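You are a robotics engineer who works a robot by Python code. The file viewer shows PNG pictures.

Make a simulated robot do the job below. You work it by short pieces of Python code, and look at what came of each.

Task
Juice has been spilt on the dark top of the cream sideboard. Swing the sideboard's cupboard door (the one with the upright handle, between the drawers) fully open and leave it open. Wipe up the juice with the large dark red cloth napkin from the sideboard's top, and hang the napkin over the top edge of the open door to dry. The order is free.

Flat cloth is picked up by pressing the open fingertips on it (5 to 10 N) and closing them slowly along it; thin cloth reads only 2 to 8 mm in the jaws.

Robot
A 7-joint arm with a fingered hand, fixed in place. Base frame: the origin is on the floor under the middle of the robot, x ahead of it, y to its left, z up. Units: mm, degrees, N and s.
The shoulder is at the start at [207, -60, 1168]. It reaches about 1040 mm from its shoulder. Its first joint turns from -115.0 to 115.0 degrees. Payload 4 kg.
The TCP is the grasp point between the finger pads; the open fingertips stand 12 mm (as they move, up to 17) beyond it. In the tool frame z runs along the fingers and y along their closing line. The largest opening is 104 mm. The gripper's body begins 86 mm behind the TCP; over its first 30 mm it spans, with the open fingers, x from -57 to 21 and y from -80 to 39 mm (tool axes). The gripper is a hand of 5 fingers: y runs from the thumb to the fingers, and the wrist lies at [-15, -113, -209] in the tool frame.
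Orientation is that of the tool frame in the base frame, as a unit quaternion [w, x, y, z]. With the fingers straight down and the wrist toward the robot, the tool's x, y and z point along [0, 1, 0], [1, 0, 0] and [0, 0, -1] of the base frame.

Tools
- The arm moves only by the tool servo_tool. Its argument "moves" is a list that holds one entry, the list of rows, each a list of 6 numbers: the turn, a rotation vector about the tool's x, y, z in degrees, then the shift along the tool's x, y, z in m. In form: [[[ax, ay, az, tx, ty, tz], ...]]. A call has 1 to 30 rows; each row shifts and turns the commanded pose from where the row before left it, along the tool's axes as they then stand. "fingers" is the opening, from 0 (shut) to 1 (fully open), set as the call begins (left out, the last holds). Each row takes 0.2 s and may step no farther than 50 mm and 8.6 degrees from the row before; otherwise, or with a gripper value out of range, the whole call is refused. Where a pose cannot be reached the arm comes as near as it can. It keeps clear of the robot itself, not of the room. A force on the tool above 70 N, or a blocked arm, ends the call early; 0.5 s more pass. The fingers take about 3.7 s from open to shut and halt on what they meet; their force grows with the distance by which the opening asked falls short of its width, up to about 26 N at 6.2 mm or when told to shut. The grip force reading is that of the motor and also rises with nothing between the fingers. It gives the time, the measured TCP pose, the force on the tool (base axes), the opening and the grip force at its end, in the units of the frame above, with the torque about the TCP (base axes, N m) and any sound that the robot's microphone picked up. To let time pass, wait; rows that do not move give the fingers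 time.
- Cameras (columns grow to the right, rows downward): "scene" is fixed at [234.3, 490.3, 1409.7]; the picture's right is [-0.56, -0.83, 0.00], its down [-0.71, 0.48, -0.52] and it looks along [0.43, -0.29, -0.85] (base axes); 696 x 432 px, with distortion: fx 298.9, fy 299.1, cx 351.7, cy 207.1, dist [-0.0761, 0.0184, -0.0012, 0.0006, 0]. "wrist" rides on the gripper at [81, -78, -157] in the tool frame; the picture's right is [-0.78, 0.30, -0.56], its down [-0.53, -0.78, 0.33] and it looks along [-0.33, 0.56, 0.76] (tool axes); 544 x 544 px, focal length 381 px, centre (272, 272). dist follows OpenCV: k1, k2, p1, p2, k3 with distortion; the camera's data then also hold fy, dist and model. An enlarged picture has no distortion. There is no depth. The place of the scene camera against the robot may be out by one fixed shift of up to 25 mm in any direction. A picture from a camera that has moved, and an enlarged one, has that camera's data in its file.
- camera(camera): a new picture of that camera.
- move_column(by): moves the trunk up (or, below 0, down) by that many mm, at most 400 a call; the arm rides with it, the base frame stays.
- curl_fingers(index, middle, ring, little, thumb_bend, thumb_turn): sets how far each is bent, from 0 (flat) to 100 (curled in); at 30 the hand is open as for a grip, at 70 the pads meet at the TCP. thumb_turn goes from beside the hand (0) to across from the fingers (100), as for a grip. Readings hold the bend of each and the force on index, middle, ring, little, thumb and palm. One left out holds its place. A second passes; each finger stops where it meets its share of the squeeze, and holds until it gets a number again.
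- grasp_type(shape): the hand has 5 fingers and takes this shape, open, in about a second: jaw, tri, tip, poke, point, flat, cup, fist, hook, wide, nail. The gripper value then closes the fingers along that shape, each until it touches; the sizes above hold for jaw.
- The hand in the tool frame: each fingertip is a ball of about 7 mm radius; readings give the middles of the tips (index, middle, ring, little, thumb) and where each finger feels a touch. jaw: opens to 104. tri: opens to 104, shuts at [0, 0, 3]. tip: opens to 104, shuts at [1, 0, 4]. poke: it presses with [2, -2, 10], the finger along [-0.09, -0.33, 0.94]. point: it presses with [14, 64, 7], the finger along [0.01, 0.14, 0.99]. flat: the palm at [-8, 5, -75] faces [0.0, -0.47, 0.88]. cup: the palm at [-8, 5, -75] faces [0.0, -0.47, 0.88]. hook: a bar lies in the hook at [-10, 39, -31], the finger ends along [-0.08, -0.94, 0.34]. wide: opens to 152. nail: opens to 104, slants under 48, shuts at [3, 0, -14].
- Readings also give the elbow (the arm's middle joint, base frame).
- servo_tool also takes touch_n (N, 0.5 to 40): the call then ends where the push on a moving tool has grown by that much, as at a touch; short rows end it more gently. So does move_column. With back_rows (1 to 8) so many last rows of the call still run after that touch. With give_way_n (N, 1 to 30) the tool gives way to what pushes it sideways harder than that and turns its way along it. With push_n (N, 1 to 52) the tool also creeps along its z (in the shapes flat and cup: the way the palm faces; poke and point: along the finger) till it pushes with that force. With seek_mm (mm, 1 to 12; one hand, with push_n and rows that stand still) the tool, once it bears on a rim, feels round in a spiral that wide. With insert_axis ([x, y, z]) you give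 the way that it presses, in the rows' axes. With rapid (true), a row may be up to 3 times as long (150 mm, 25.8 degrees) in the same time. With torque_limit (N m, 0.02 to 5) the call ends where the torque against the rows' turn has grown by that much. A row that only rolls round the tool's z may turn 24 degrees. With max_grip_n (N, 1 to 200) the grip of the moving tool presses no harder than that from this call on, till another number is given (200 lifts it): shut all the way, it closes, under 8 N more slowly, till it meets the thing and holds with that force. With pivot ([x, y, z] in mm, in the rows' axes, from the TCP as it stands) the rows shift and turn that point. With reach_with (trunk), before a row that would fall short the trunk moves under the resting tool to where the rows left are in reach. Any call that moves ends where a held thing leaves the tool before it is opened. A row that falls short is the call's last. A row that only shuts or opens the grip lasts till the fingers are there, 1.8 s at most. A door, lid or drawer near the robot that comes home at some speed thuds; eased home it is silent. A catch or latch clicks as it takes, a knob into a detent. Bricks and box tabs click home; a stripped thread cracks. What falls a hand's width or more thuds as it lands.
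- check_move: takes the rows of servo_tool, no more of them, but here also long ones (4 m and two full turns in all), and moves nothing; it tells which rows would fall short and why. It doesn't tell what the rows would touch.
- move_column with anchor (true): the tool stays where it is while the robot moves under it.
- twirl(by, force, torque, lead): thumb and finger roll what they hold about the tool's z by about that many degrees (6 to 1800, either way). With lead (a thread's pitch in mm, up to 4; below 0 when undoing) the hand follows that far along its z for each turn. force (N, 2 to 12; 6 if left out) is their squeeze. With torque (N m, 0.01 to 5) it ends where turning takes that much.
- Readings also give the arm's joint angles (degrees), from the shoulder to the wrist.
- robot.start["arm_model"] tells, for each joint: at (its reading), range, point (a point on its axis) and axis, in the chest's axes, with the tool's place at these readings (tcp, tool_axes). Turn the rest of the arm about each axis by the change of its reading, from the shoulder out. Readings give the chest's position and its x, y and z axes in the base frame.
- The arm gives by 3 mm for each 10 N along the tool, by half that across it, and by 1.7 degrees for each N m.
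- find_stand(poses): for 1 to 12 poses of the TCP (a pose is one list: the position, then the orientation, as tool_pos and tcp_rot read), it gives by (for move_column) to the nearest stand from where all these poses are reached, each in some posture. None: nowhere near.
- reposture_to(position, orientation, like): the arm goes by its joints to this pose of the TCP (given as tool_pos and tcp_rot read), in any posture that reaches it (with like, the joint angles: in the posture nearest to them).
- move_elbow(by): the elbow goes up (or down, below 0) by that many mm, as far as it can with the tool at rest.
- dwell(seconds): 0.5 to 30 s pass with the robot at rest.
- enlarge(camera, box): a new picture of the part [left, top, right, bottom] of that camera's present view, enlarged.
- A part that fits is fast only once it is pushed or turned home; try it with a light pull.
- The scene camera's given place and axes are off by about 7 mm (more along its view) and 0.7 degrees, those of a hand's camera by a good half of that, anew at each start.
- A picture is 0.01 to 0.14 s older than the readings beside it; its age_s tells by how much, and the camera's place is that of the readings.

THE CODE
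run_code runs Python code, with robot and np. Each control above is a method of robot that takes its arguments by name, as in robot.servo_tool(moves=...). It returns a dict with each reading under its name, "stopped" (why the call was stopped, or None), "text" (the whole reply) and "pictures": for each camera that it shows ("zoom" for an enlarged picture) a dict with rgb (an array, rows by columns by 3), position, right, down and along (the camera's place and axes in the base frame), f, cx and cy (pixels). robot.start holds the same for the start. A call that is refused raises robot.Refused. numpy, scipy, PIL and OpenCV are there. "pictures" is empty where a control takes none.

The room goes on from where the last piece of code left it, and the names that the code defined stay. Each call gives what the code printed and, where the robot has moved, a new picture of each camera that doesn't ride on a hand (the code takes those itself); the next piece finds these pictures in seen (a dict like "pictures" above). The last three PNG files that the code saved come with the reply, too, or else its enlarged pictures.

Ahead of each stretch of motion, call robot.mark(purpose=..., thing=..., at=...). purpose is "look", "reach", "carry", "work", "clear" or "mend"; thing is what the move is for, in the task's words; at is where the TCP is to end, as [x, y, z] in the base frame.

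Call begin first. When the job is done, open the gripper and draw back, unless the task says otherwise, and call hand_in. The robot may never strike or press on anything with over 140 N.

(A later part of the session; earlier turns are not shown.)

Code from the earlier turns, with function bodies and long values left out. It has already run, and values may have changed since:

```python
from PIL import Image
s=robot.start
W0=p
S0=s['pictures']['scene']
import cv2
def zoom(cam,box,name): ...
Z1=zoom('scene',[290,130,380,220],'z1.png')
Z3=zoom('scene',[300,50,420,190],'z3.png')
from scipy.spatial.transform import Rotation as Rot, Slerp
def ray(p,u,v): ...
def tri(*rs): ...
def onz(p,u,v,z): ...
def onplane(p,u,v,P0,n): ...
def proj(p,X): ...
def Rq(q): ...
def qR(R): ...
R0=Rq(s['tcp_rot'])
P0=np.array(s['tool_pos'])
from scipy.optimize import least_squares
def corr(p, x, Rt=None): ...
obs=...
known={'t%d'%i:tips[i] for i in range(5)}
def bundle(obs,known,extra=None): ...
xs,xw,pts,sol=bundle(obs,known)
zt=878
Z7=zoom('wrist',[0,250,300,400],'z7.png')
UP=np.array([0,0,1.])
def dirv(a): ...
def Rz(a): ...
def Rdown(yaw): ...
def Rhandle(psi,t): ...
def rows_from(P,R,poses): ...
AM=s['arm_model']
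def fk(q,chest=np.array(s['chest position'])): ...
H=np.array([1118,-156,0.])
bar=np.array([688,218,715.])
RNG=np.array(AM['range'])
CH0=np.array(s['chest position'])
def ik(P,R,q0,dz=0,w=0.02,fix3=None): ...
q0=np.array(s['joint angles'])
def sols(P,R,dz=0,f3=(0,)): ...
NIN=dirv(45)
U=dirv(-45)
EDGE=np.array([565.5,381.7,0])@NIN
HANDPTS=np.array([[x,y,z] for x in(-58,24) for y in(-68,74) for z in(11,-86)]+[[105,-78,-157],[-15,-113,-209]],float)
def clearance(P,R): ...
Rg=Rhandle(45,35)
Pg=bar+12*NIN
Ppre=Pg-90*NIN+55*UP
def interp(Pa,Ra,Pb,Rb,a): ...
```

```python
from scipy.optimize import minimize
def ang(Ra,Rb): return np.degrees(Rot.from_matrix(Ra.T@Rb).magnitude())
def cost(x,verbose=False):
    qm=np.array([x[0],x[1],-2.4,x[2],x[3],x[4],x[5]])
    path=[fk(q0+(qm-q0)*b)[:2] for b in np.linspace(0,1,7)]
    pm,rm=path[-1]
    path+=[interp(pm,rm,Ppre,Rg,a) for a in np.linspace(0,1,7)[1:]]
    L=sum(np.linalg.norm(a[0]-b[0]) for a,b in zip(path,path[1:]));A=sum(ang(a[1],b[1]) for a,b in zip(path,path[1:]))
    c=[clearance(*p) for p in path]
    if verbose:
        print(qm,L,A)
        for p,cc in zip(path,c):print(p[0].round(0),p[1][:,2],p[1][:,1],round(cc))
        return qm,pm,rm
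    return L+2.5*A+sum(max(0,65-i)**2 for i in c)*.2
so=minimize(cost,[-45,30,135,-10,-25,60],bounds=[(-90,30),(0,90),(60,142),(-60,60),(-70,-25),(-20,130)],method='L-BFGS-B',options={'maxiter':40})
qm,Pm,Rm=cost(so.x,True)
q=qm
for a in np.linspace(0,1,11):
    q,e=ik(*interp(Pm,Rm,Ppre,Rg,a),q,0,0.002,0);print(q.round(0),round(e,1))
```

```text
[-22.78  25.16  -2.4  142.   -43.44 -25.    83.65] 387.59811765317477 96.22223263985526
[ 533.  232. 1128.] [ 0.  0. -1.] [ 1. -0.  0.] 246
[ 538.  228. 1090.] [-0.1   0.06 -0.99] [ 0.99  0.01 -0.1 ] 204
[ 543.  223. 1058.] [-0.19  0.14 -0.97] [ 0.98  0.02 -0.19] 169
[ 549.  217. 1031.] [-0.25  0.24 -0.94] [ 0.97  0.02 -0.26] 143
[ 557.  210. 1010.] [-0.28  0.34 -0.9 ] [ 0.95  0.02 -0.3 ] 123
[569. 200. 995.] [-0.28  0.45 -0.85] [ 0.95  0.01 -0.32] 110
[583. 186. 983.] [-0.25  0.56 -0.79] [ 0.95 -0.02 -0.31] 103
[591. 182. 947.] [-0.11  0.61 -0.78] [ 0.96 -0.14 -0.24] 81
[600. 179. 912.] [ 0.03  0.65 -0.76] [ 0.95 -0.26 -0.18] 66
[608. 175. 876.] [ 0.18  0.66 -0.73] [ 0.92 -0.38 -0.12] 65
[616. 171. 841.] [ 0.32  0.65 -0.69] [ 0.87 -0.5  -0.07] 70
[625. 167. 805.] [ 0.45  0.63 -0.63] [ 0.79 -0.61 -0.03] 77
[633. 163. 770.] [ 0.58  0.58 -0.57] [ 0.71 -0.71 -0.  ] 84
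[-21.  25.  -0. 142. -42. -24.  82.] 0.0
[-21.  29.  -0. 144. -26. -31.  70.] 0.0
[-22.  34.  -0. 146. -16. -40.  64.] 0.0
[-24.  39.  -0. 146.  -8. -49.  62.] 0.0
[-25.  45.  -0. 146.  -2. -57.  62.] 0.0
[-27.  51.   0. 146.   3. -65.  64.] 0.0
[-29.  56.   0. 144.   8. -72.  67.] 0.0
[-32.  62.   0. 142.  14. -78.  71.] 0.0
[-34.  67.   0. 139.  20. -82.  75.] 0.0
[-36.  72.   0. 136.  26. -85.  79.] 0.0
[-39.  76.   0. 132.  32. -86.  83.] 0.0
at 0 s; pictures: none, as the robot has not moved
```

```python
state={}
def upd(r,show=True):
    state['r']=r;state['P']=np.array(r['tool_pos'],float);state['R']=Rq(r['tcp_rot']);state['q']=np.array(r['joint angles'])
    if show:
        print('t',r['t'],'stop',r['stopped'],'P',r['tool_pos'],'F',r['force'],'T',r['wrist_torque'],'w',r['gripper_width'],'ff',r['finger_force'],r['finger forces'],'q',r['joint angles'],'elbow',r['elbow'],'chest',r['chest position'])
    return r
def wpic(name=None):
    p=robot.camera(camera='wrist')['pictures']['wrist'];p['Rt']=state['R'].copy()
    if name: Image.fromarray(p['rgb']).resize((1088,1088),Image.LANCZOS).save(name)
    return p
robot.mark(purpose='reach',thing='cupboard door handle',at=[float(a) for a in Pg])
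r=upd(robot.reposture_to(position=[float(a) for a in Pm],orientation=qR(Rm),like=[float(a) for a in qm]))
print(r['text'])
W1=wpic('w1.png')
print(proj(corr(W1,xw,W1['Rt']),pts['tf'])*2,proj(corr(W1,xw,W1['Rt']),pts['bf'])*2)
```

```text
t 2.8 stop None P [582.3, 186.2, 982.8] F [0.3, 0.2, 0.9] T [-0.04, -0.02, 0.0] w 104.0 ff 0.2 [0.1, 0.0, 0.0, 0.1, 0.0, 0.1] q [-22.5, 25.1, -2.2, 142.1, -43.6, -25.2, 83.5] elbow [408.6, 19.6, 1535.6] chest [208.2, -0.2, 1166.4]
t: 2.8
tool_pos: [582.3, 186.2, 982.8]
tcp_rot: [-0.309, 0.706, 0.63, 0.097]
force: [0.3, 0.2, 0.9]
wrist_torque: [-0.04, -0.02, 0.0]
gripper_width: 104.0
finger_force: 0.2
shape: jaw
bend: [30.0, 30.0, 30.0, 30.0, 30.0, 97.0]
finger forces: [0.1, 0.0, 0.0, 0.1, 0.0, 0.1]
fingertips: [[5.5, 57.9, 3.2], [-11.1, 59.0, 3.9], [-28.7, 58.5, -0.2], [-42.8, 56.4, -18.9], [-0.7, -58.7, 2.1]]
joint angles: [-22.5, 25.1, -2.2, 142.1, -43.6, -25.2, 83.5]
elbow: [408.6, 19.6, 1535.6]
trunk travel left (down, up): [-703.0, 207.0]
chest position: [208.2, -0.2, 1166.4]
chest axes: [[1.0, 0.0, -0.0008], [0.0, 1.0, -0.0001], [0.0008, 0.0001, 1.0]]
[527.65 476.97] [543.45 552.  ]
at 3 s; pictures: scene, w1.png
```

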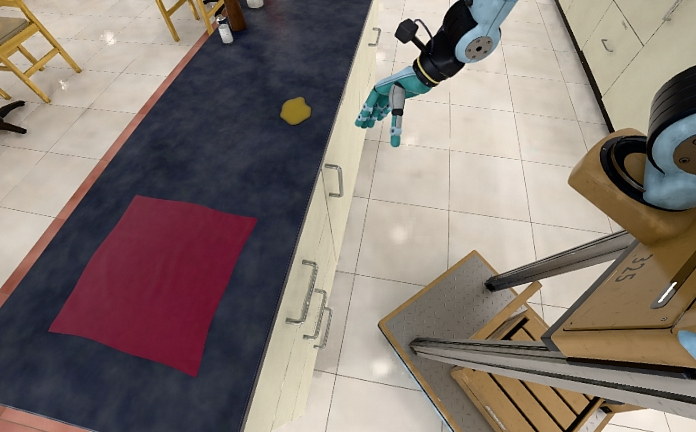

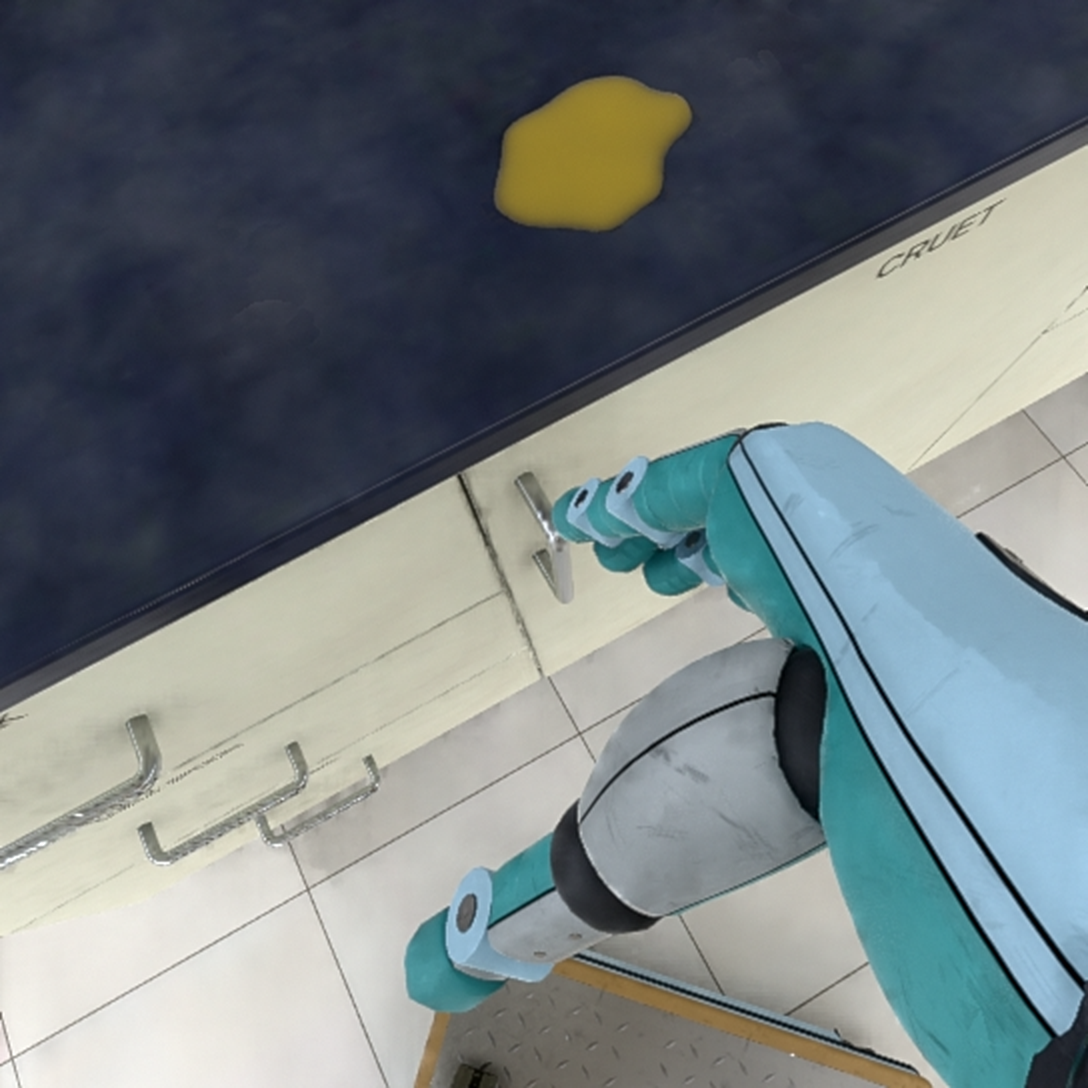

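```python
R1=state['R'].copy();P1=state['P'].copy()
Z10=zoom('wrist',[220,220,310,310],'z10.png')
Z11=zoom('scene',[340,70,440,160],'z11.png')
def juice_c(p):
    a=p['rgb'].astype(int);m=((a[...,0]-a[...,2])>70)&(a[...,1]>90)&(a[...,0]-a[...,1]<50)
    n,l,st,c=cv2.connectedComponentsWithStats(m.astype(np.uint8));return [(st[i,4],c[i]) for i in np.argsort(-st[:,4])[1:4]]
print(juice_c(W1),juice_c(W0),juice_c(Z3))
for t in r['fingertips']: print(proj(corr(Z11,xs),P1+R1@np.array(t)))
```

```text
z10.png {'position': array([ 564.3,  166.9, 1174.6]), 'right': array([ 0.27, -0.96, -0.06]), 'down': array([-0.92, -0.24, -0.3 ]), 'along': array([ 0.27,  0.14, -0.95]), 'f': 2302.6, 'cx': 314.3, 'cy': 314.3, 'age_s': 0.047, 'rgb': (544, 544, 3)}
z11.png {'position': array([ 234.3,  490.3, 1409.7]), 'right': array([-0.56, -0.83,  0.  ]), 'down': array([-0.71,  0.48, -0.52]), 'along': array([ 0.43, -0.29, -0.85]), 'f': 1400.9, 'cx': 164.7, 'cy': 655.0, 'age_s': 0.066, 'rgb': (434, 696, 3)}
[(np.int32(4660), array([294.17,  76.63])), (np.int32(439), array([424.43, 530.98])), (np.int32(415), array([334.87, 500.95]))] [(np.int32(1949), array([499.2,  19.4])), (np.int32(1938), array([232.67, 181.77])), (np.int32(392), array([ 61.09, 518.36]))] [(np.int32(4931), array([149.27, 191.51]))]
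[198.03 266.19]
[224.07 272.86]
[256.14 270.9 ]
[294.48 238.75]
[366.74 358.18]
at 3 s; pictures: z10.png, z11.png
```

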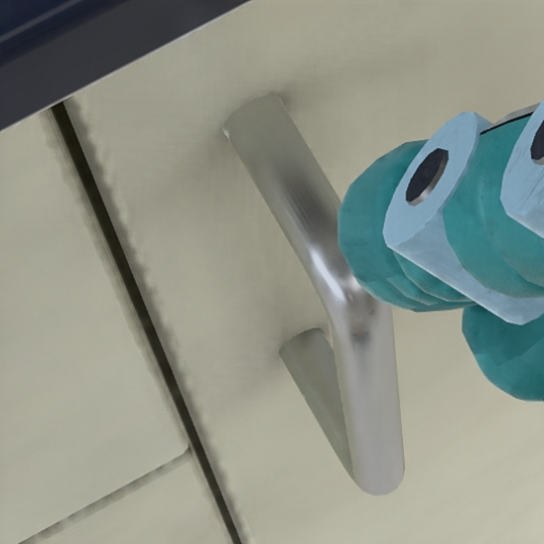

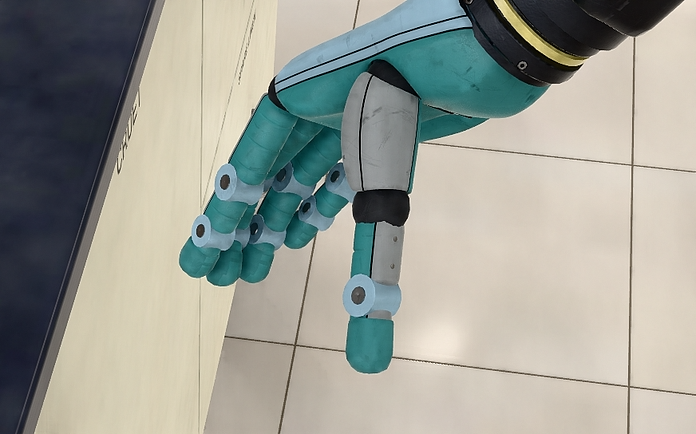

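```python
obs=[o for o in obs if o[0]!='ju']+[('ju',Z3,None,149.8,192,1.5),('ju',W0,R0,233.2,182.3,.7),('ju',W1,R1,294.7,77.1,1),
 ('tf',Z10,R1,254,114,4),('bf',Z10,R1,301,343,4),('bc',Z10,R1,379,472,8),('tc',Z10,R1,357,302,10),
 ('f3',W1,R1,290.5,366.5,.8),('dg',Z10,R1,194,447,4),('dg',Z1,None,314,391,3),('dg',Z7,R0,202,252,2),
 ('cr',W1,R1,440,138.5,1),('cr',Z11,None,120,173,2.5),
 ('u0',Z11,None,197,260,5),('u1',Z11,None,223,268,5),('u2',Z11,None,255,266,5),('u3',Z11,None,297,234,5),('u4',Z11,None,368,352,6)]
for i,t in enumerate(r['fingertips']):known['u%d'%i]=P1+R1@np.array(t)
xs,xw,pts,sol=bundle(obs,known)
W=corr(W0,xw,R0);Wb=corr(W1,xw,R1);S=corr(S0,xs)
zt=pts['ju'][2]
e=np.array([onz(W,u/2,v/2,zt) for u,v in[(0,585),(550,494),(1040,415)]]+[onz(Wb,u/2,v/2,zt) for u,v in[(0,690),(1088,122)]]+[onz(S,u/2,v/2,zt) for u,v in[(480,860),(580,510),(690,170)]])
print(e@NIN,e@U)
print({k:(round(v@NIN,1),round(v@U,1)) for k,v in pts.items()})
print('hinge gap',[onplane(Wb,u/2,v/2,pts['tf'],NIN) for u,v in[(1042,333),(910,468)]])
```

```text
cost 9.125975895924126 scene [  8.67 -14.29  11.15   0.76  -0.21  -0.46] wrist [ 2.46  2.79 -1.56 -0.08  0.   -0.2 ]
bc [686.97 220.53 649.7 ] +- [2.87 1.82 5.93]
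bf [714.52 247.66 645.33] +- [2.11 1.44 3.7 ]
cr [875.08  84.68 804.16] +- [6.22 2.76 6.48]
dg [691.4  273.57 600.78] +- [2.37 1.8  5.09]
f1 [ 953.67 -111.72   -0.  ] +- [4.49 4.37 1.  ]
f2 [1268.23 -427.82    0.  ] +- [6.12 5.5  1.  ]
f3 [638.41 207.72  -0.  ] +- [3.36 3.56 1.  ]
f4 [1583.07 -742.53    0.  ] +- [8.62 7.48 1.  ]
ju [852.79 246.59 877.81] +- [3.64 1.26 2.96]
tc [685.87 219.78 783.73] +- [2.68 1.57 4.58]
tf [714.83 247.51 786.61] +- [2.03 1.24 2.61]
[670.27 670.16 666.45 669.26 667.51 670.97 673.71 667.19] [ 128.43  461.03 1479.65   90.67  637.45 -261.42   29.93  557.84]
{'bc': (np.float64(641.7), np.float64(329.8)), 'bf': (np.float64(680.4), np.float64(330.1)), 'cr': (np.float64(678.7), np.float64(558.9)), 'dg': (np.float64(682.3), np.float64(295.5)), 'f1': (np.float64(595.3), np.float64(753.3)), 'f2': (np.float64(594.3), np.float64(1199.3)), 'f3': (np.float64(598.3), np.float64(304.5)), 'f4': (np.float64(594.4), np.float64(1644.5)), 'ju': (np.float64(777.4), np.float64(428.7)), 'tc': (np.float64(640.4), np.float64(329.6)), 'tf': (np.float64(680.5), np.float64(330.4))}
hinge gap [array([1114.65, -152.31,  479.27]), array([1117.76, -155.42,  132.54])]
at 3 s; pictures: none, as the robot has not moved
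```

```python
from scipy.interpolate import PchipInterpolator
def NU(n,u,z=0): return n*NIN+u*U+z*UP
def path(keys,step=35,astep=7,ease=True,start=None):
    ks=[start or (state['P'],state['R'])]+[(np.array(p,float),R) for p,R in keys]
    d=[max(np.linalg.norm(a[0]-b[0])/step,ang(a[1],b[1])/astep,1e-3) for a,b in zip(ks,ks[1:])]
    T=np.r_[0,np.cumsum(d)]
    fp=PchipInterpolator(T,np.array([k[0] for k in ks]));fr=Slerp(T,Rot.from_matrix([k[1] for k in ks]))
    n=int(np.ceil(T[-1]))+(1 if ease else 0)
    w=np.ones(n)
    if ease and n>2:w[0]=w[-1]=.5
    tt=np.clip(np.cumsum(w)/w.sum()*T[-1],0,T[-1])
    return [(fp(t),fr(t).as_matrix()) for t in tt]
def chk(poses):
    t=robot.check_move(moves=[rows_from(state['P'],state['R'],poses)])['text'];print('check:',t.split('\n')[0]);return 'fall short' not in t.split('\n')[0] or 'no row' in t
def go(poses,still=0,**kw):
    rows=rows_from(state['P'],state['R'],poses)+[[0.]*6]*still
    return upd(robot.servo_tool(moves=[rows],**kw))
H=NU(688,895);Pg=NU(641+12,330,712);Ppre=Pg-75*NIN+40*UP
pp=path([(NU(550,292,880),interp(state['P'],state['R'],Ppre,Rg,.45)[1]),(Ppre,Rg)])
print(len(pp),[round(clearance(*p)) for p in pp])
ok=chk(pp+[(Pg,Rg)]+[(H+Rz(a)@(Pg-H),Rz(a)@Rg) for a in range(4,72,4)])
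```

```text
9 [95, 79, 68, 65, 68, 69, 69, 69, 69]
check: every row is in reach
at 3 s; pictures: scene
```

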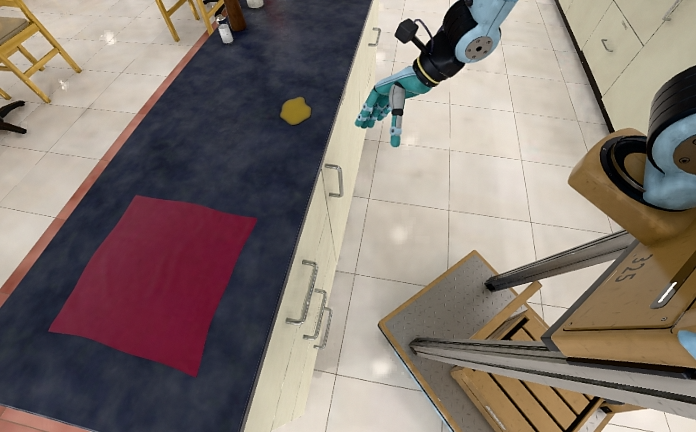

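```python
robot.mark(purpose='reach',thing='cupboard door handle',at=[float(a) for a in Pg])
r=go(pp,fingers=0.5)
print(r['fingertips'])
W2=wpic('w2.png');R2=state['R'].copy()
for k in('tf','bf','tc','bc'):print(k,proj(corr(W2,xw,R2),pts[k])*2)
```

```text
t 5.1 stop None P [641.4, 173.9, 752.5] F [-0.5, 0.3, 0.2] T [-0.03, -0.03, -0.03] w 50.7 ff 0.0 [0.0, 0.0, 0.1, 0.1, 0.0, 0.0] q [-39.2, 78.2, 0.4, 127.9, 32.8, -84.7, 82.4] elbow [536.1, 208.1, 1216.7] chest [208.4, 0.2, 1166.2]
[[5.8, 33.8, 4.1], [-11.2, 32.6, 4.8], [-27.2, 33.6, 0.0], [-43.1, 36.2, -11.9], [0.4, -33.2, 3.1]]
tf [162.51 604.87]
bf [396.06 806.34]
tc [276.36 624.33]
bc [473.89 820.79]
at 5 s; pictures: scene, w2.png
```

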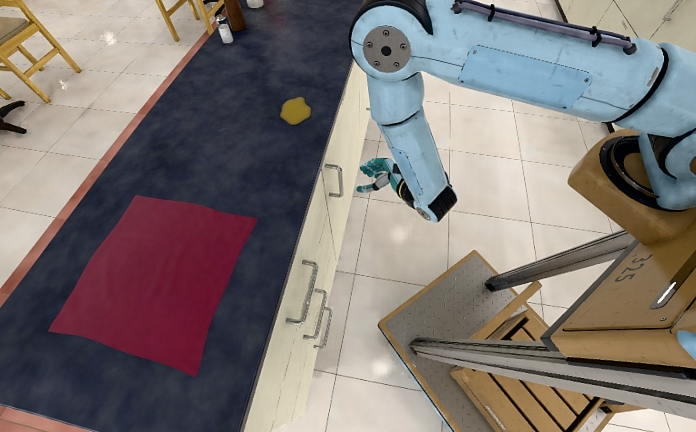

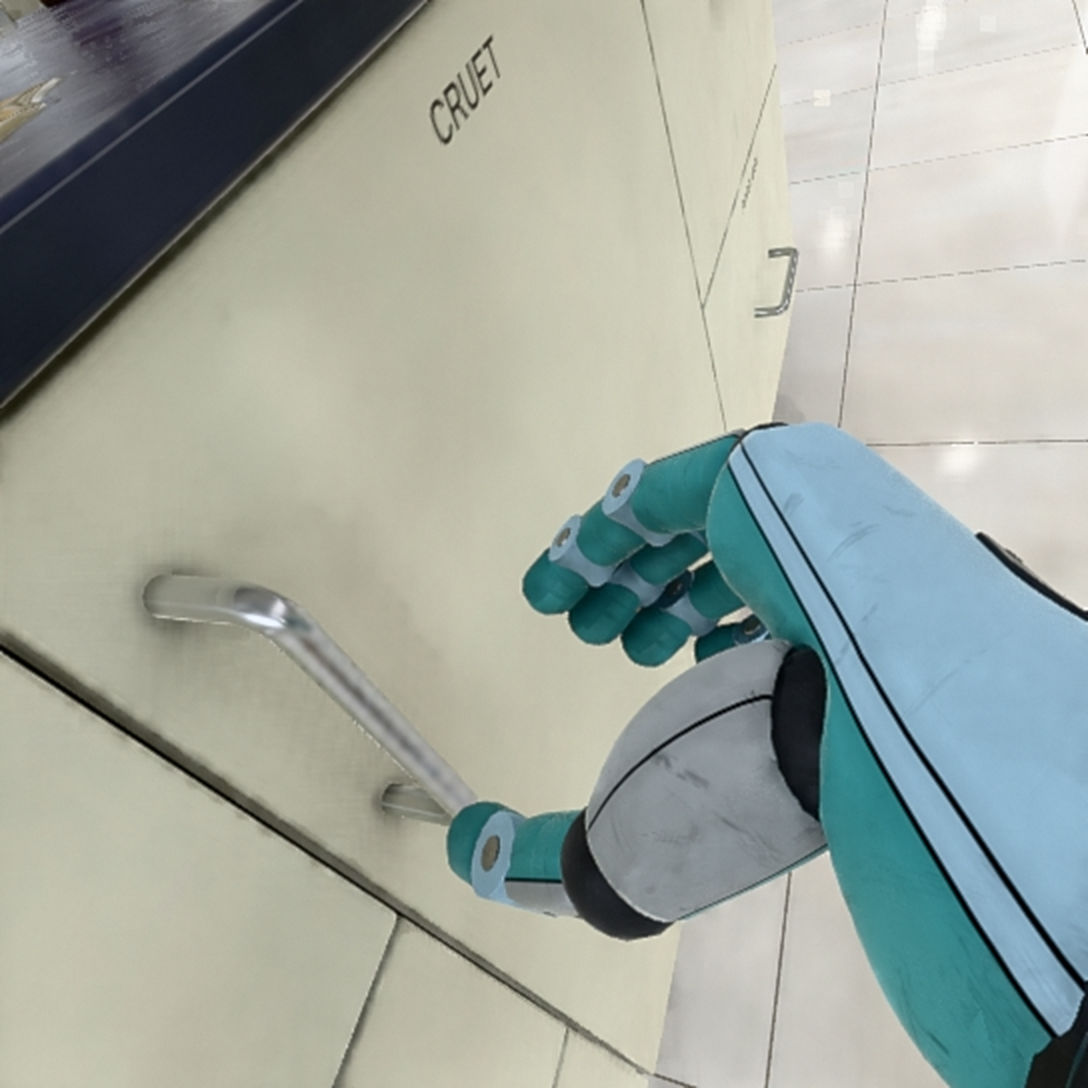

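```python
obs+=[('tf',W2,R2,161/2,598/2,1.2),('bf',W2,R2,394/2,799/2,1),('tc',W2,R2,272/2,612/2,2),('dg',W2,R2,399/2,915/2,.8),('cr',W2,R2,442/2,144/2,1)]
xs,xw,pts,sol=bundle(obs,known)
print({k:(round(float(v@NIN),1),round(float(v@U),1)) for k,v in pts.items()})
Wc=corr(W2,xw,R2)
for u,v in[(643,0),(703,308),(725,428)]:
    X=onplane(Wc,u/2,v/2,pts['tf'],NIN);print('gap',X@U,X[2])
for u,v in[(0,403),(428,0),(0,228),(300,0)]:
    X=onplane(Wc,u/2,v/2,NU(668,0),NIN);print('top slab',X@U,X[2])
for u,v in[(320,657),(440,781)]:
    X=onplane(Wc,u/2,v/2,pts['tf'],U);print('bar',X@NIN,X[2])
```

```text
cost 14.964490575643897 scene [  8.27 -15.41   7.59   0.6   -0.44  -0.31] wrist [ 1.94  2.05 -2.48 -0.26 -0.17 -0.41]
bc [689.08 218.77 650.39] +- [2.61 1.48 5.57]
bf [716.61 245.89 645.87] +- [1.62 0.9  2.3 ]
cr [878.92  83.78 803.74] +- [2.13 1.25 1.47]
dg [692.98 271.24 606.49] +- [1.91 1.11 3.39]
f1 [ 960.68 -115.51    0.01] +- [3.57 2.98 1.  ]
f2 [1278.13 -432.46    0.01] +- [4.77 3.76 1.  ]
f3 [643.01 203.97   0.01] +- [2.76 2.41 1.  ]
f4 [1597.03 -748.99    0.  ] +- [6.67 5.25 1.  ]
ju [854.96 245.93 878.21] +- [3.02 1.11 2.73]
tc [687.27 218.39 785.49] +- [1.84 1.04 2.08]
tf [716.59 246.23 786.89] +- [1.41 0.86 1.33]
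{'bc': (642.0, 332.6), 'bf': (680.6, 332.9), 'cr': (680.7, 562.2), 'dg': (681.8, 298.2), 'f1': (597.6, 761.0), 'f2': (598.0, 1209.6), 'f3': (598.9, 310.4), 'f4': (599.7, 1658.9), 'ju': (778.4, 430.6), 'tc': (640.4, 331.5), 'tf': (680.8, 332.6)}
gap 897.4754708161239 749.862937589632
gap 898.1218110092037 486.34724968605343
gap 893.2734142303269 333.57633472633324
top slab 335.5731925525518 853.6522607559551
top slab 570.2698879110467 852.2902369208462
top slab 363.2161382581567 877.29046547031
top slab 494.3132255689182 876.7854362881889
bar 640.3788220725638 762.9525241539252
bar 641.0697223478844 680.474437329864
at 5 s; pictures: none, as the robot has not moved
```

```python
zt=877.
Pg=NU(641+12,332.5,714)
robot.mark(purpose='reach',thing='cupboard door handle',at=[float(a) for a in Pg])
r=go(path([(Pg,Rg)],step=20),fingers=0.5)
if r['stopped'] is None and np.linalg.norm(r['force'])<5:
    r=go([],still=2,fingers=0.0)
    print(r['text'])
W3=wpic('w3.png')
```

```text
t 6.6 stop None P [697.8, 227.6, 713.8] F [0.6, -0.1, 0.0] T [-0.06, -0.02, -0.02] w 50.7 ff 0.0 [0.0, 0.1, 0.1, 0.0, 0.1, 0.0] q [-39.2, 80.6, 1.1, 113.7, 34.1, -74.8, 74.9] elbow [535.7, 208.3, 1198.8] chest [208.4, 0.2, 1166.1]
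t 9.2 stop None P [697.2, 230.6, 711.9] F [-2.8, 3.9, -0.1] T [-0.25, -0.15, -0.07] w 0.0 ff 25.9 [0.1, 0.0, 6.4, 0.0, 26.1, 0.1] q [-39.5, 80.7, 1.1, 113.6, 34.5, -74.9, 74.5] elbow [536.0, 209.5, 1198.7] chest [208.3, 0.5, 1166.2]
t: 9.2
tool_pos: [697.2, 230.6, 711.9]
tcp_rot: [-0.173, 0.82, 0.344, 0.423]
force: [-2.8, 3.9, -0.1]
mean force: [-0.26, 0.65, 0.03]
wrist_torque: [-0.25, -0.15, -0.07]
gripper_width: 0.0
finger_force: 25.9
shape: jaw
bend: [71.0, 71.0, 66.0, 71.0, 70.0, 100.0]
finger forces: [0.1, 0.0, 6.4, 0.0, 26.1, 0.1]
fingertips: [[7.6, 4.9, 3.0], [-10.0, 5.1, 2.9], [-27.5, 12.3, 1.0], [-43.2, 4.7, -11.8], [-0.4, -1.8, 2.2]]
touch: [-, -, [-27.9, 7.3, 1.2], -, [-0.4, -1.3, -4.2]]
joint angles: [-39.5, 80.7, 1.1, 113.6, 34.5, -74.9, 74.5]
elbow: [536.0, 209.5, 1198.7]
joints allow a turn about the tool's z of: [220.0, -110.0]
trunk travel left (down, up): [-703.0, 207.0]
chest position: [208.3, 0.5, 1166.2]
chest axes: [[1.0, 0.0001, -0.0008], [-0.0001, 1.0, -0.0006], [0.0008, 0.0006, 1.0]]
at 9 s; pictures: scene, w3.png
```

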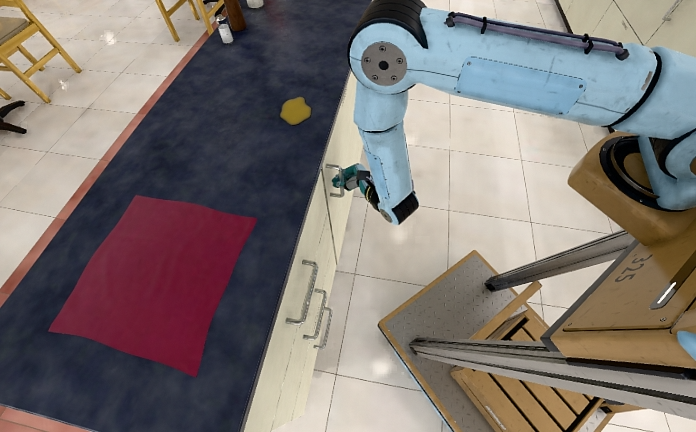

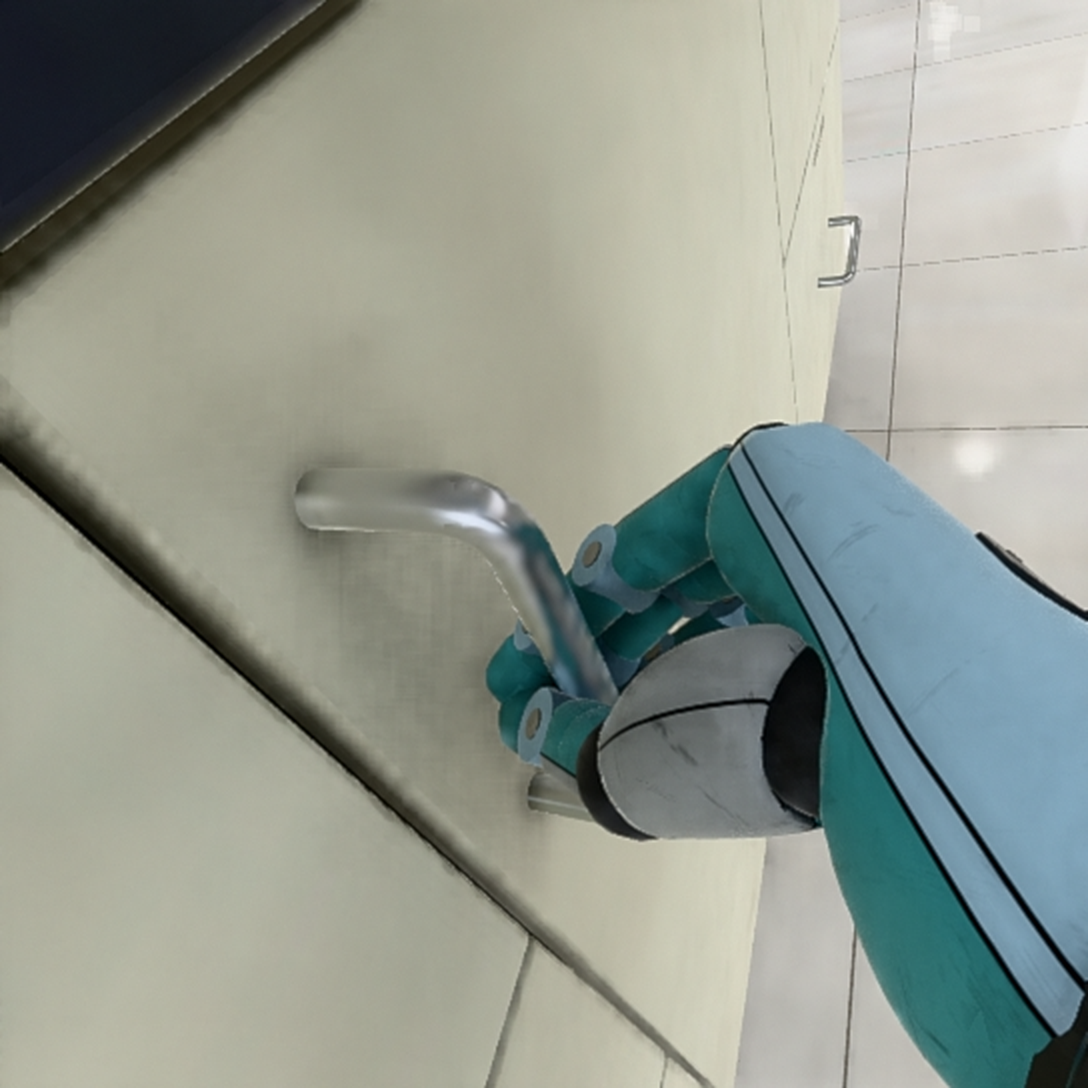

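```python
H=NU(686,895)
def arc(P,R,angs): return [(H+Rz(a)@(P-H),Rz(a)@R) for a in angs]
def theta(P):
    d=P-H;return (np.degrees(np.arctan2(d[1],d[0]))%360)-135,np.hypot(d[0],d[1])
print(theta(Pg))
robot.mark(purpose='work',thing='cupboard door',at=[float(a) for a in arc(Pg,Rg,[55])[0][0]])
rows=rows_from(Pg,Rg,arc(Pg,Rg,np.cumsum([.3,.5,.7,1,1.3,1.6,1.8,2,2,2,2,2,1.8,1])))
r=upd(robot.servo_tool(moves=[rows],give_way_n=8))
print(r['text']);print(theta(state['P']),state['R'][:,1],state['R'][:,2])
W3=wpic('w3.png')
```

```text
(np.float64(3.357503999517604), np.float64(563.4671685200478))
t 12.5 stop None P [594.6, 61.7, 715.2] F [-4.7, 2.2, -0.6] T [-0.27, -0.12, -0.17] w 0.0 ff 25.6 [0.0, 0.0, 2.3, 6.4, 9.6, 0.0] q [-31.8, 93.7, -17.0, 132.1, 1.7, -106.4, 87.2] elbow [572.2, 151.0, 1102.3] chest [208.2, 0.0, 1166.2]
t: 12.5
tool_pos: [594.6, 61.7, 715.2]
tcp_rot: [-0.243, 0.752, 0.476, 0.386]
force: [-4.7, 2.2, -0.6]
wrist_torque: [-0.27, -0.12, -0.17]
gripper_width: 0.0
finger_force: 25.6
shape: jaw
bend: [73.0, 70.0, 71.0, 71.0, 71.0, 100.0]
finger forces: [0.0, 0.0, 2.3, 6.4, 9.6, 0.0]
fingertips: [[4.2, -0.3, 1.2], [-11.4, 7.0, 3.5], [-27.6, 6.3, -0.9], [-44.5, 3.3, -13.0], [-4.1, 1.4, -1.2]]
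touch: [-, -, [-29.5, 3.6, -5.0], [-43.8, 3.9, -7.3], [-3.7, -3.7, -24.6]]
joint angles: [-31.8, 93.7, -17.0, 132.1, 1.7, -106.4, 87.2]
elbow: [572.2, 151.0, 1102.3]
joints allow a turn about the tool's z of: [300.0, -10.0]
trunk travel left (down, up): [-703.0, 207.0]
chest position: [208.2, 0.0, 1166.2]
chest axes: [[1.0, 0.0001, -0.0008], [-0.0001, 1.0, -0.0002], [0.0008, 0.0002, 1.0]]
(np.float64(23.184341466211123), np.float64(563.7060224542186)) [ 0.9  -0.43  0.  ] [ 0.35  0.73 -0.58]
at 13 s; pictures: scene, w3.png
```

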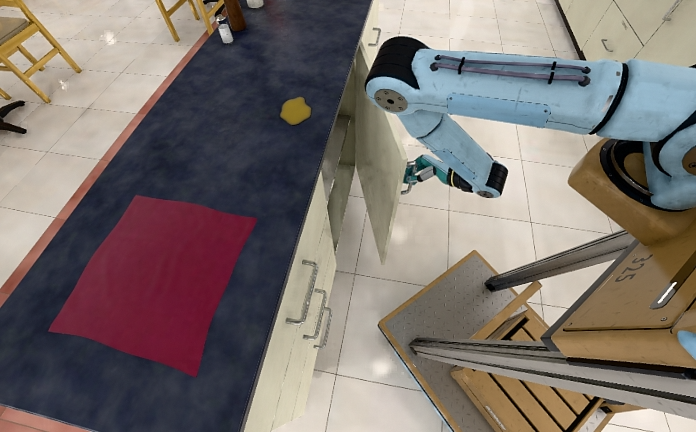

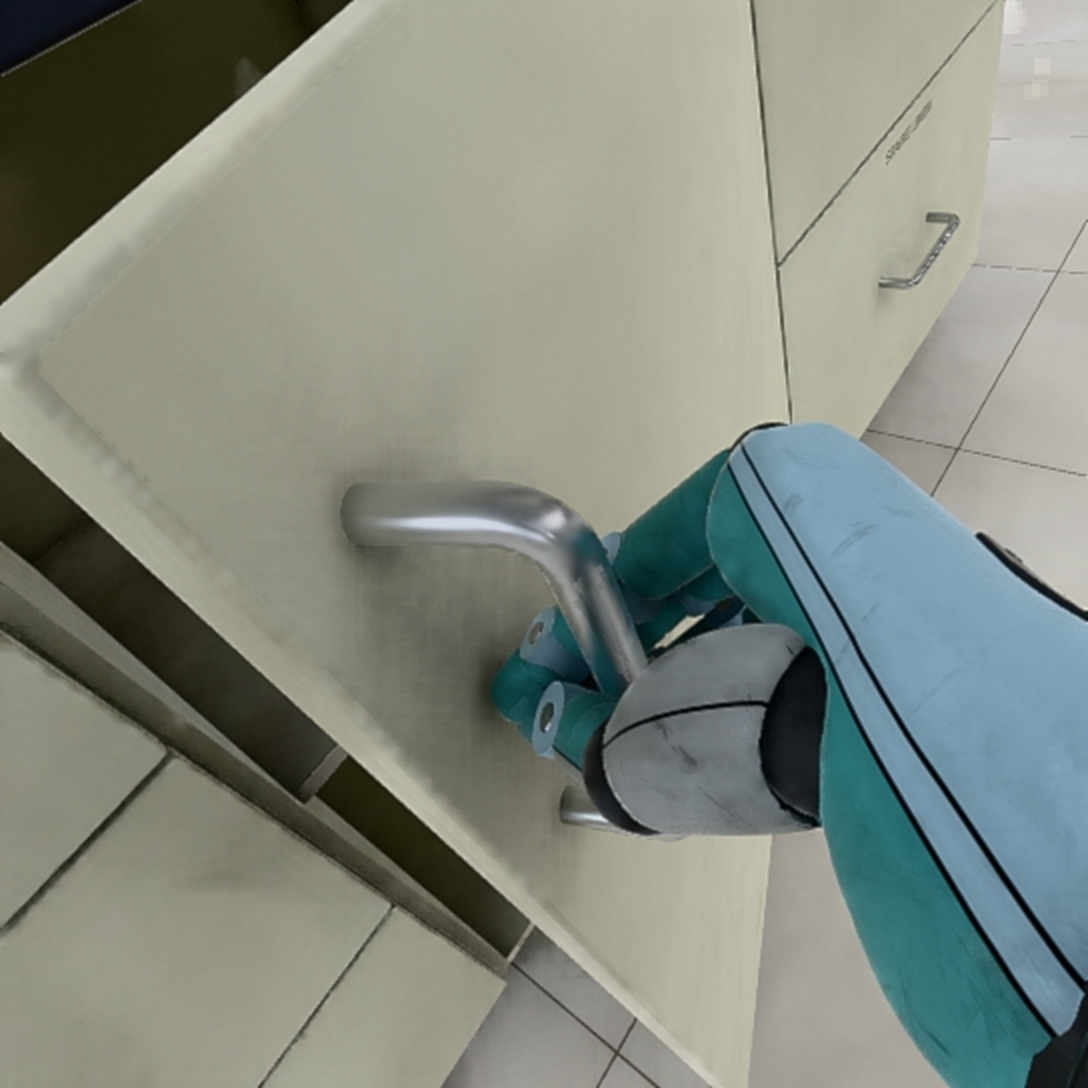

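```python
def Rtilt(yaw,t):
    z=-UP*np.cos(np.radians(t))+dirv(yaw)*np.sin(np.radians(t));x=dirv(yaw+90);return np.c_[x,np.cross(z,x),z]
def doorpt(th,rad,off,z): # off: toward the outer side, from the hinge plane
    return H+rad*dirv(135+th)+off*dirv(225+th)+z*UP
steps=[.8,1.6]+[2.4]*12+[2,1.3,.6]
pa=arc(state['P'],state['R'],np.cumsum(steps));print(sum(steps))
Pe,Re=pa[-1]
Rp=Rtilt(-50,25)
keys=[(Pe-Re[:,2]*55,Re),(doorpt(55,545,70,880),interp(Pe,Re,Pe,Rp,.5)[1]),(doorpt(55,520,-30,905),interp(Pe,Re,Pe,Rp,.8)[1]),(doorpt(55,500,-90,880),Rp),(doorpt(55,500,-90,815),Rp)]
keys+=[(doorpt(a,500,-55,815),Rtilt(-50+(a-55)*.3,25)) for a in(70,90,110)]
chk(pa+keys)
q=state['q']
for P,R in pa[::3]+keys:
    q,e=ik(P,R,q,0,0.02);print(P.round(0),q.round(0),round(e,1))
```

```text
35.099999999999994
check: would fall short: row 20, 21, 22, 23 (row 20: joint 4 at its end (1 is at the shoulder); short by 48.0 mm and 12.0 degrees; another posture of the arm reaches the last pose; with reach_with the robot looks for a place from which the rows are in reach)
[592.  54. 715.] [ -32.   94.  -18.  132.    0. -107.   88.] 0.0
[572.  -6. 715.] [ -21.   98.  -25.  131.  -17. -115.   79.] 0.0
[559. -75. 715.] [  -5.   98.  -31.  127.  -39. -115.   67.] 0.0
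[ 554. -146.  715.] [   3.   99.  -39.  118.  -53. -115.   65.] 0.0
[ 558. -216.  715.] [   9.  100.  -46.  107.  -63. -115.   67.] 0.0
[ 568. -272.  715.] [  15.  101.  -50.   95.  -68. -115.   70.] 0.0
[ 577. -321.  747.] [  20.   97.  -53.   90.  -73. -115.   73.] 0.0
[ 593. -311.  880.] [  -2.   79.  -63.  134.  -47. -100.   73.] 0.0
[ 601. -209.  905.] [-46.  91. -71. 147. -23. -68. 105.] 36.3
[ 610. -146.  880.] [-74.  93. -60. 147.  -8. -29. 115.] 0.0
[ 610. -146.  815.] [-75. 101. -53. 141.  -1. -27. 119.] 0.0
[ 642. -309.  815.] [-48. 116. -64. 136.  -1. -55. 115.] 0.0
[ 725. -462.  815.] [-19. 118. -80. 113.  -4. -62. 109.] 0.0
[ 857. -578.  815.] [  3. 112. -89.  77. -11. -51. 107.] 0.0
at 13 s; pictures: scene
```

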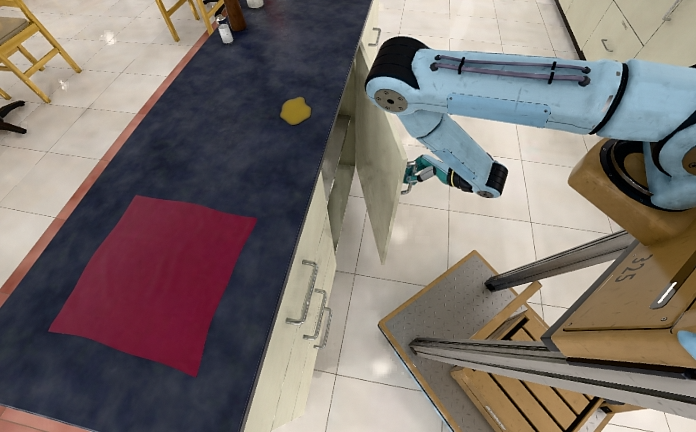

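```python
steps=np.array([.8,1.6]+[2.4]*19+[2,1.3,.7]);A=np.cumsum(steps);print(A[-1])
lag=np.clip((A-25)/(A[-1]-25),0,1)*12
pa=[(H+Rz(a)@(state['P']-H),Rz(a-l)@state['R']) for a,l in zip(A,lag)]
Pe,Re=pa[-1];TH=72
Rp=Rtilt(-35,15)
keys=[(Pe-Re[:,2]*50,Re),(doorpt(TH,545,65,880),interp(Pe,Re,Pe,Rp,.5)[1]),(doorpt(TH,520,-25,900),interp(Pe,Re,Pe,Rp,.8)[1]),(doorpt(TH,500,-85,875),Rp),(doorpt(TH,500,-85,818),Rp)]
chk(pa+keys)
q=state['q']
for P,R in pa[::3]+keys:
    q,e=ik(P,R,q,0,0.02);o=fk(q)[2];print(P.round(0),q.round(0),round(e,1),o[3].round(0),o[5].round(0))
```

```text
51.999999999999986
check: every row is in reach
[592.  54. 715.] [ -32.   94.  -18.  132.    0. -107.   88.] 0.0 [ 572.  148. 1097.] [414. -61. 825.]
[572.  -6. 715.] [ -21.   98.  -25.  131.  -17. -115.   79.] 0.0 [ 602.   71. 1073.] [ 409. -140.  825.]
[559. -75. 715.] [  -5.   98.  -31.  127.  -39. -115.   67.] 0.0 [ 623.  -41. 1077.] [ 413. -229.  825.]
[ 554. -146.  715.] [   3.   99.  -39.  118.  -53. -115.   65.] 0.0 [ 620. -104. 1072.] [ 429. -316.  825.]
[ 558. -216.  715.] [   9.  100.  -46.  108.  -62. -115.   67.] 0.0 [ 610. -156. 1068.] [ 450. -398.  825.]
[ 571. -286.  715.] [  16.  101.  -51.   95.  -66. -115.   72.] 0.0 [ 594. -204. 1061.] [ 476. -475.  825.]
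[ 593. -353.  715.] [  23.  102.  -55.   79.  -69. -114.   79.] 0.0 [ 570. -253. 1053.] [ 511. -549.  825.]
[ 621. -414.  715.] [  32.  104.  -57.   59.  -70. -112.   89.] 0.0 [ 533. -305. 1041.] [ 552. -614.  825.]
[ 641. -470.  744.] [  42.  105.  -58.   40.  -71. -111.  100.] 0.0 [ 488. -355. 1040.] [ 576. -672.  854.]
[ 662. -453.  880.] [  12.   86.  -71.  100.  -56. -100.   86.] 0.0 [ 614. -185. 1183.] [ 525. -531. 1059.]
[ 643. -362.  900.] [-12.  84. -73. 130. -38. -87.  83.] 0.0 [ 629.   -9. 1198.] [ 494. -343. 1085.]
[ 634. -299.  875.] [-31.  88. -66. 141. -17. -70.  84.] 0.0 [ 590.  127. 1168.] [ 491. -217. 1048.]
[ 634. -299.  818.] [-31.  94. -59. 137.  -9. -69.  84.] 0.0 [ 588.  125. 1120.] [ 491. -217.  991.]
at 13 s; pictures: scene
```

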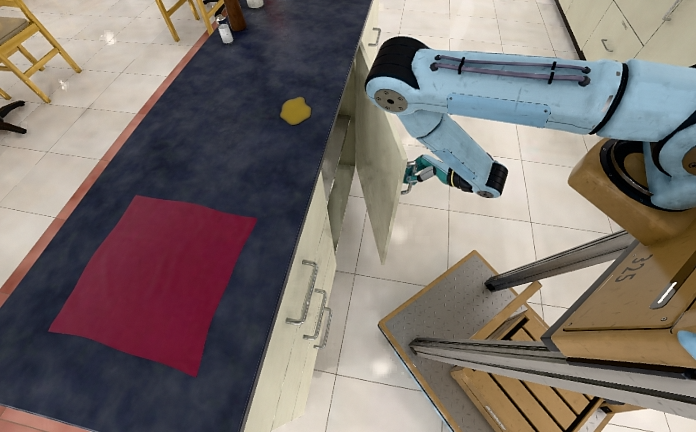

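```python
steps=np.array([.8,1.6]+[2.4]*17+[2,1.5,1,.5]);A=np.cumsum(steps)
lag=np.clip((A-25)/(A[-1]-25),0,1)*8
pa=[(H+Rz(a)@(state['P']-H),Rz(a-l)@state['R']) for a,l in zip(A,lag)]
robot.mark(purpose='work',thing='cupboard door',at=[float(a) for a in pa[-1][0]])
r=go(pa,give_way_n=8)
print(r['text']);print(theta(state['P']),state['R'][:,1],state['R'][:,2])
W4=wpic('w4.png')
```

```text
t 17.7 stop None P [614.5, -400.0, 713.7] F [0.1, 0.5, 3.9] T [-0.18, -0.26, 0.01] w 0.0 ff 25.9 [0.0, 0.0, 3.0, 6.7, 5.8, 0.0] q [30.2, 104.1, -56.5, 62.8, -70.7, -113.3, 85.4] elbow [539.0, -294.3, 1040.5] chest [208.9, -1.6, 1166.8]
t: 17.7
tool_pos: [614.5, -400.0, 713.7]
tcp_rot: [-0.358, 0.543, 0.705, 0.283]
force: [0.1, 0.5, 3.9]
wrist_torque: [-0.18, -0.26, 0.01]
gripper_width: 0.0
finger_force: 25.9
shape: jaw
bend: [72.0, 70.0, 71.0, 71.0, 71.0, 100.0]
finger forces: [0.0, 0.0, 3.0, 6.7, 5.8, 0.0]
fingertips: [[4.2, -0.3, 1.2], [-11.1, 7.3, 3.2], [-27.6, 6.3, -0.9], [-44.5, 5.0, -11.9], [-3.9, 1.5, 0.1]]
touch: [-, -, [-30.7, 4.2, -5.2], [-43.9, 3.9, -7.7], [-3.9, -3.0, -25.3]]
joint angles: [30.2, 104.1, -56.5, 62.8, -70.7, -113.3, 85.4]
elbow: [539.0, -294.3, 1040.5]
joints allow a turn about the tool's z of: [90.0, -40.0]
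trunk travel left (down, up): [-703.0, 207.0]
chest position: [208.9, -1.6, 1166.8]
chest axes: [[1.0, 0.0, -0.0008], [0.0, 1.0, 0.001], [0.0008, -0.001, 1.0]]
(np.float64(71.61026323951066), np.float64(563.0806976871693)) [0.97 0.25 0.01] [-0.2   0.79 -0.58]
at 18 s; pictures: scene, w4.png
```

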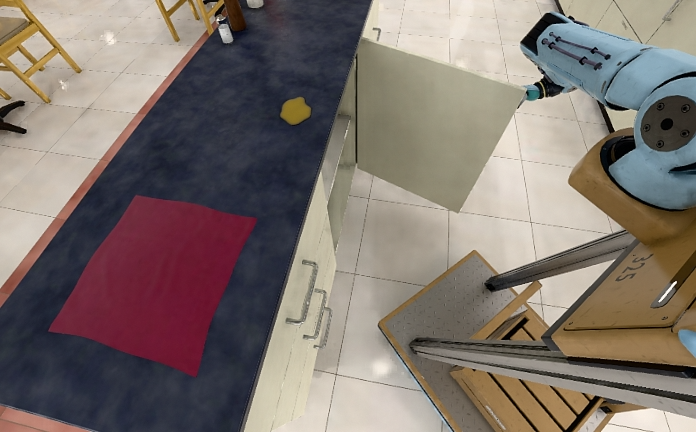

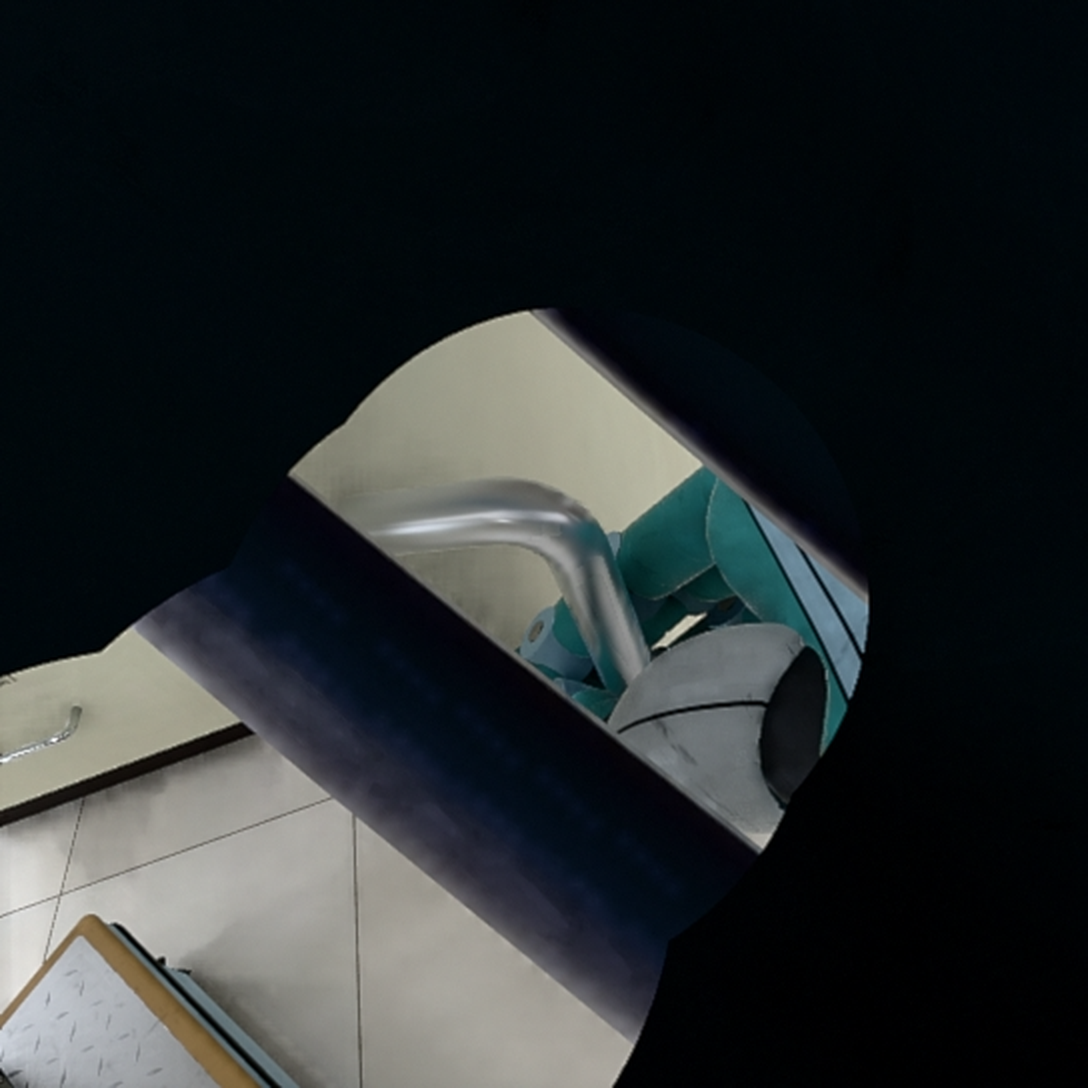

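```python
Z12=zoom('scene',[340,20,580,130],'z12.png')
Z13=zoom('scene',[480,50,590,125],'z13.png')
for off in(-12,5.5):
    print(proj(corr(Z13,xs),doorpt(68.5,597,off,850)),proj(corr(Z12,xs),doorpt(68.5,597,off,850)),proj(corr(Z12,xs),doorpt(68.5,20,off,850)))
```

```text
z12.png {'position': array([ 234.3,  490.3, 1409.7]), 'right': array([-0.56, -0.83,  0.  ]), 'down': array([-0.71,  0.48, -0.52]), 'along': array([ 0.43, -0.29, -0.85]), 'f': 817.6, 'cx': 33.0, 'cy': 594.0, 'age_s': 0.108, 'rgb': (434, 696, 3)}
z13.png {'position': array([ 234.3,  490.3, 1409.7]), 'right': array([-0.56, -0.83,  0.  ]), 'down': array([-0.71,  0.48, -0.52]), 'along': array([ 0.43, -0.29, -0.85]), 'f': 1572.4, 'cx': -659.3, 'cy': 873.1, 'age_s': 0.108, 'rgb': (434, 696, 3)}
[289.93 250.83] [526.57 270.44] [ 60.8  118.81]
[298.26 233.46] [530.9  261.41] [ 67.87 112.33]
at 18 s; pictures: z12.png, z13.png
```

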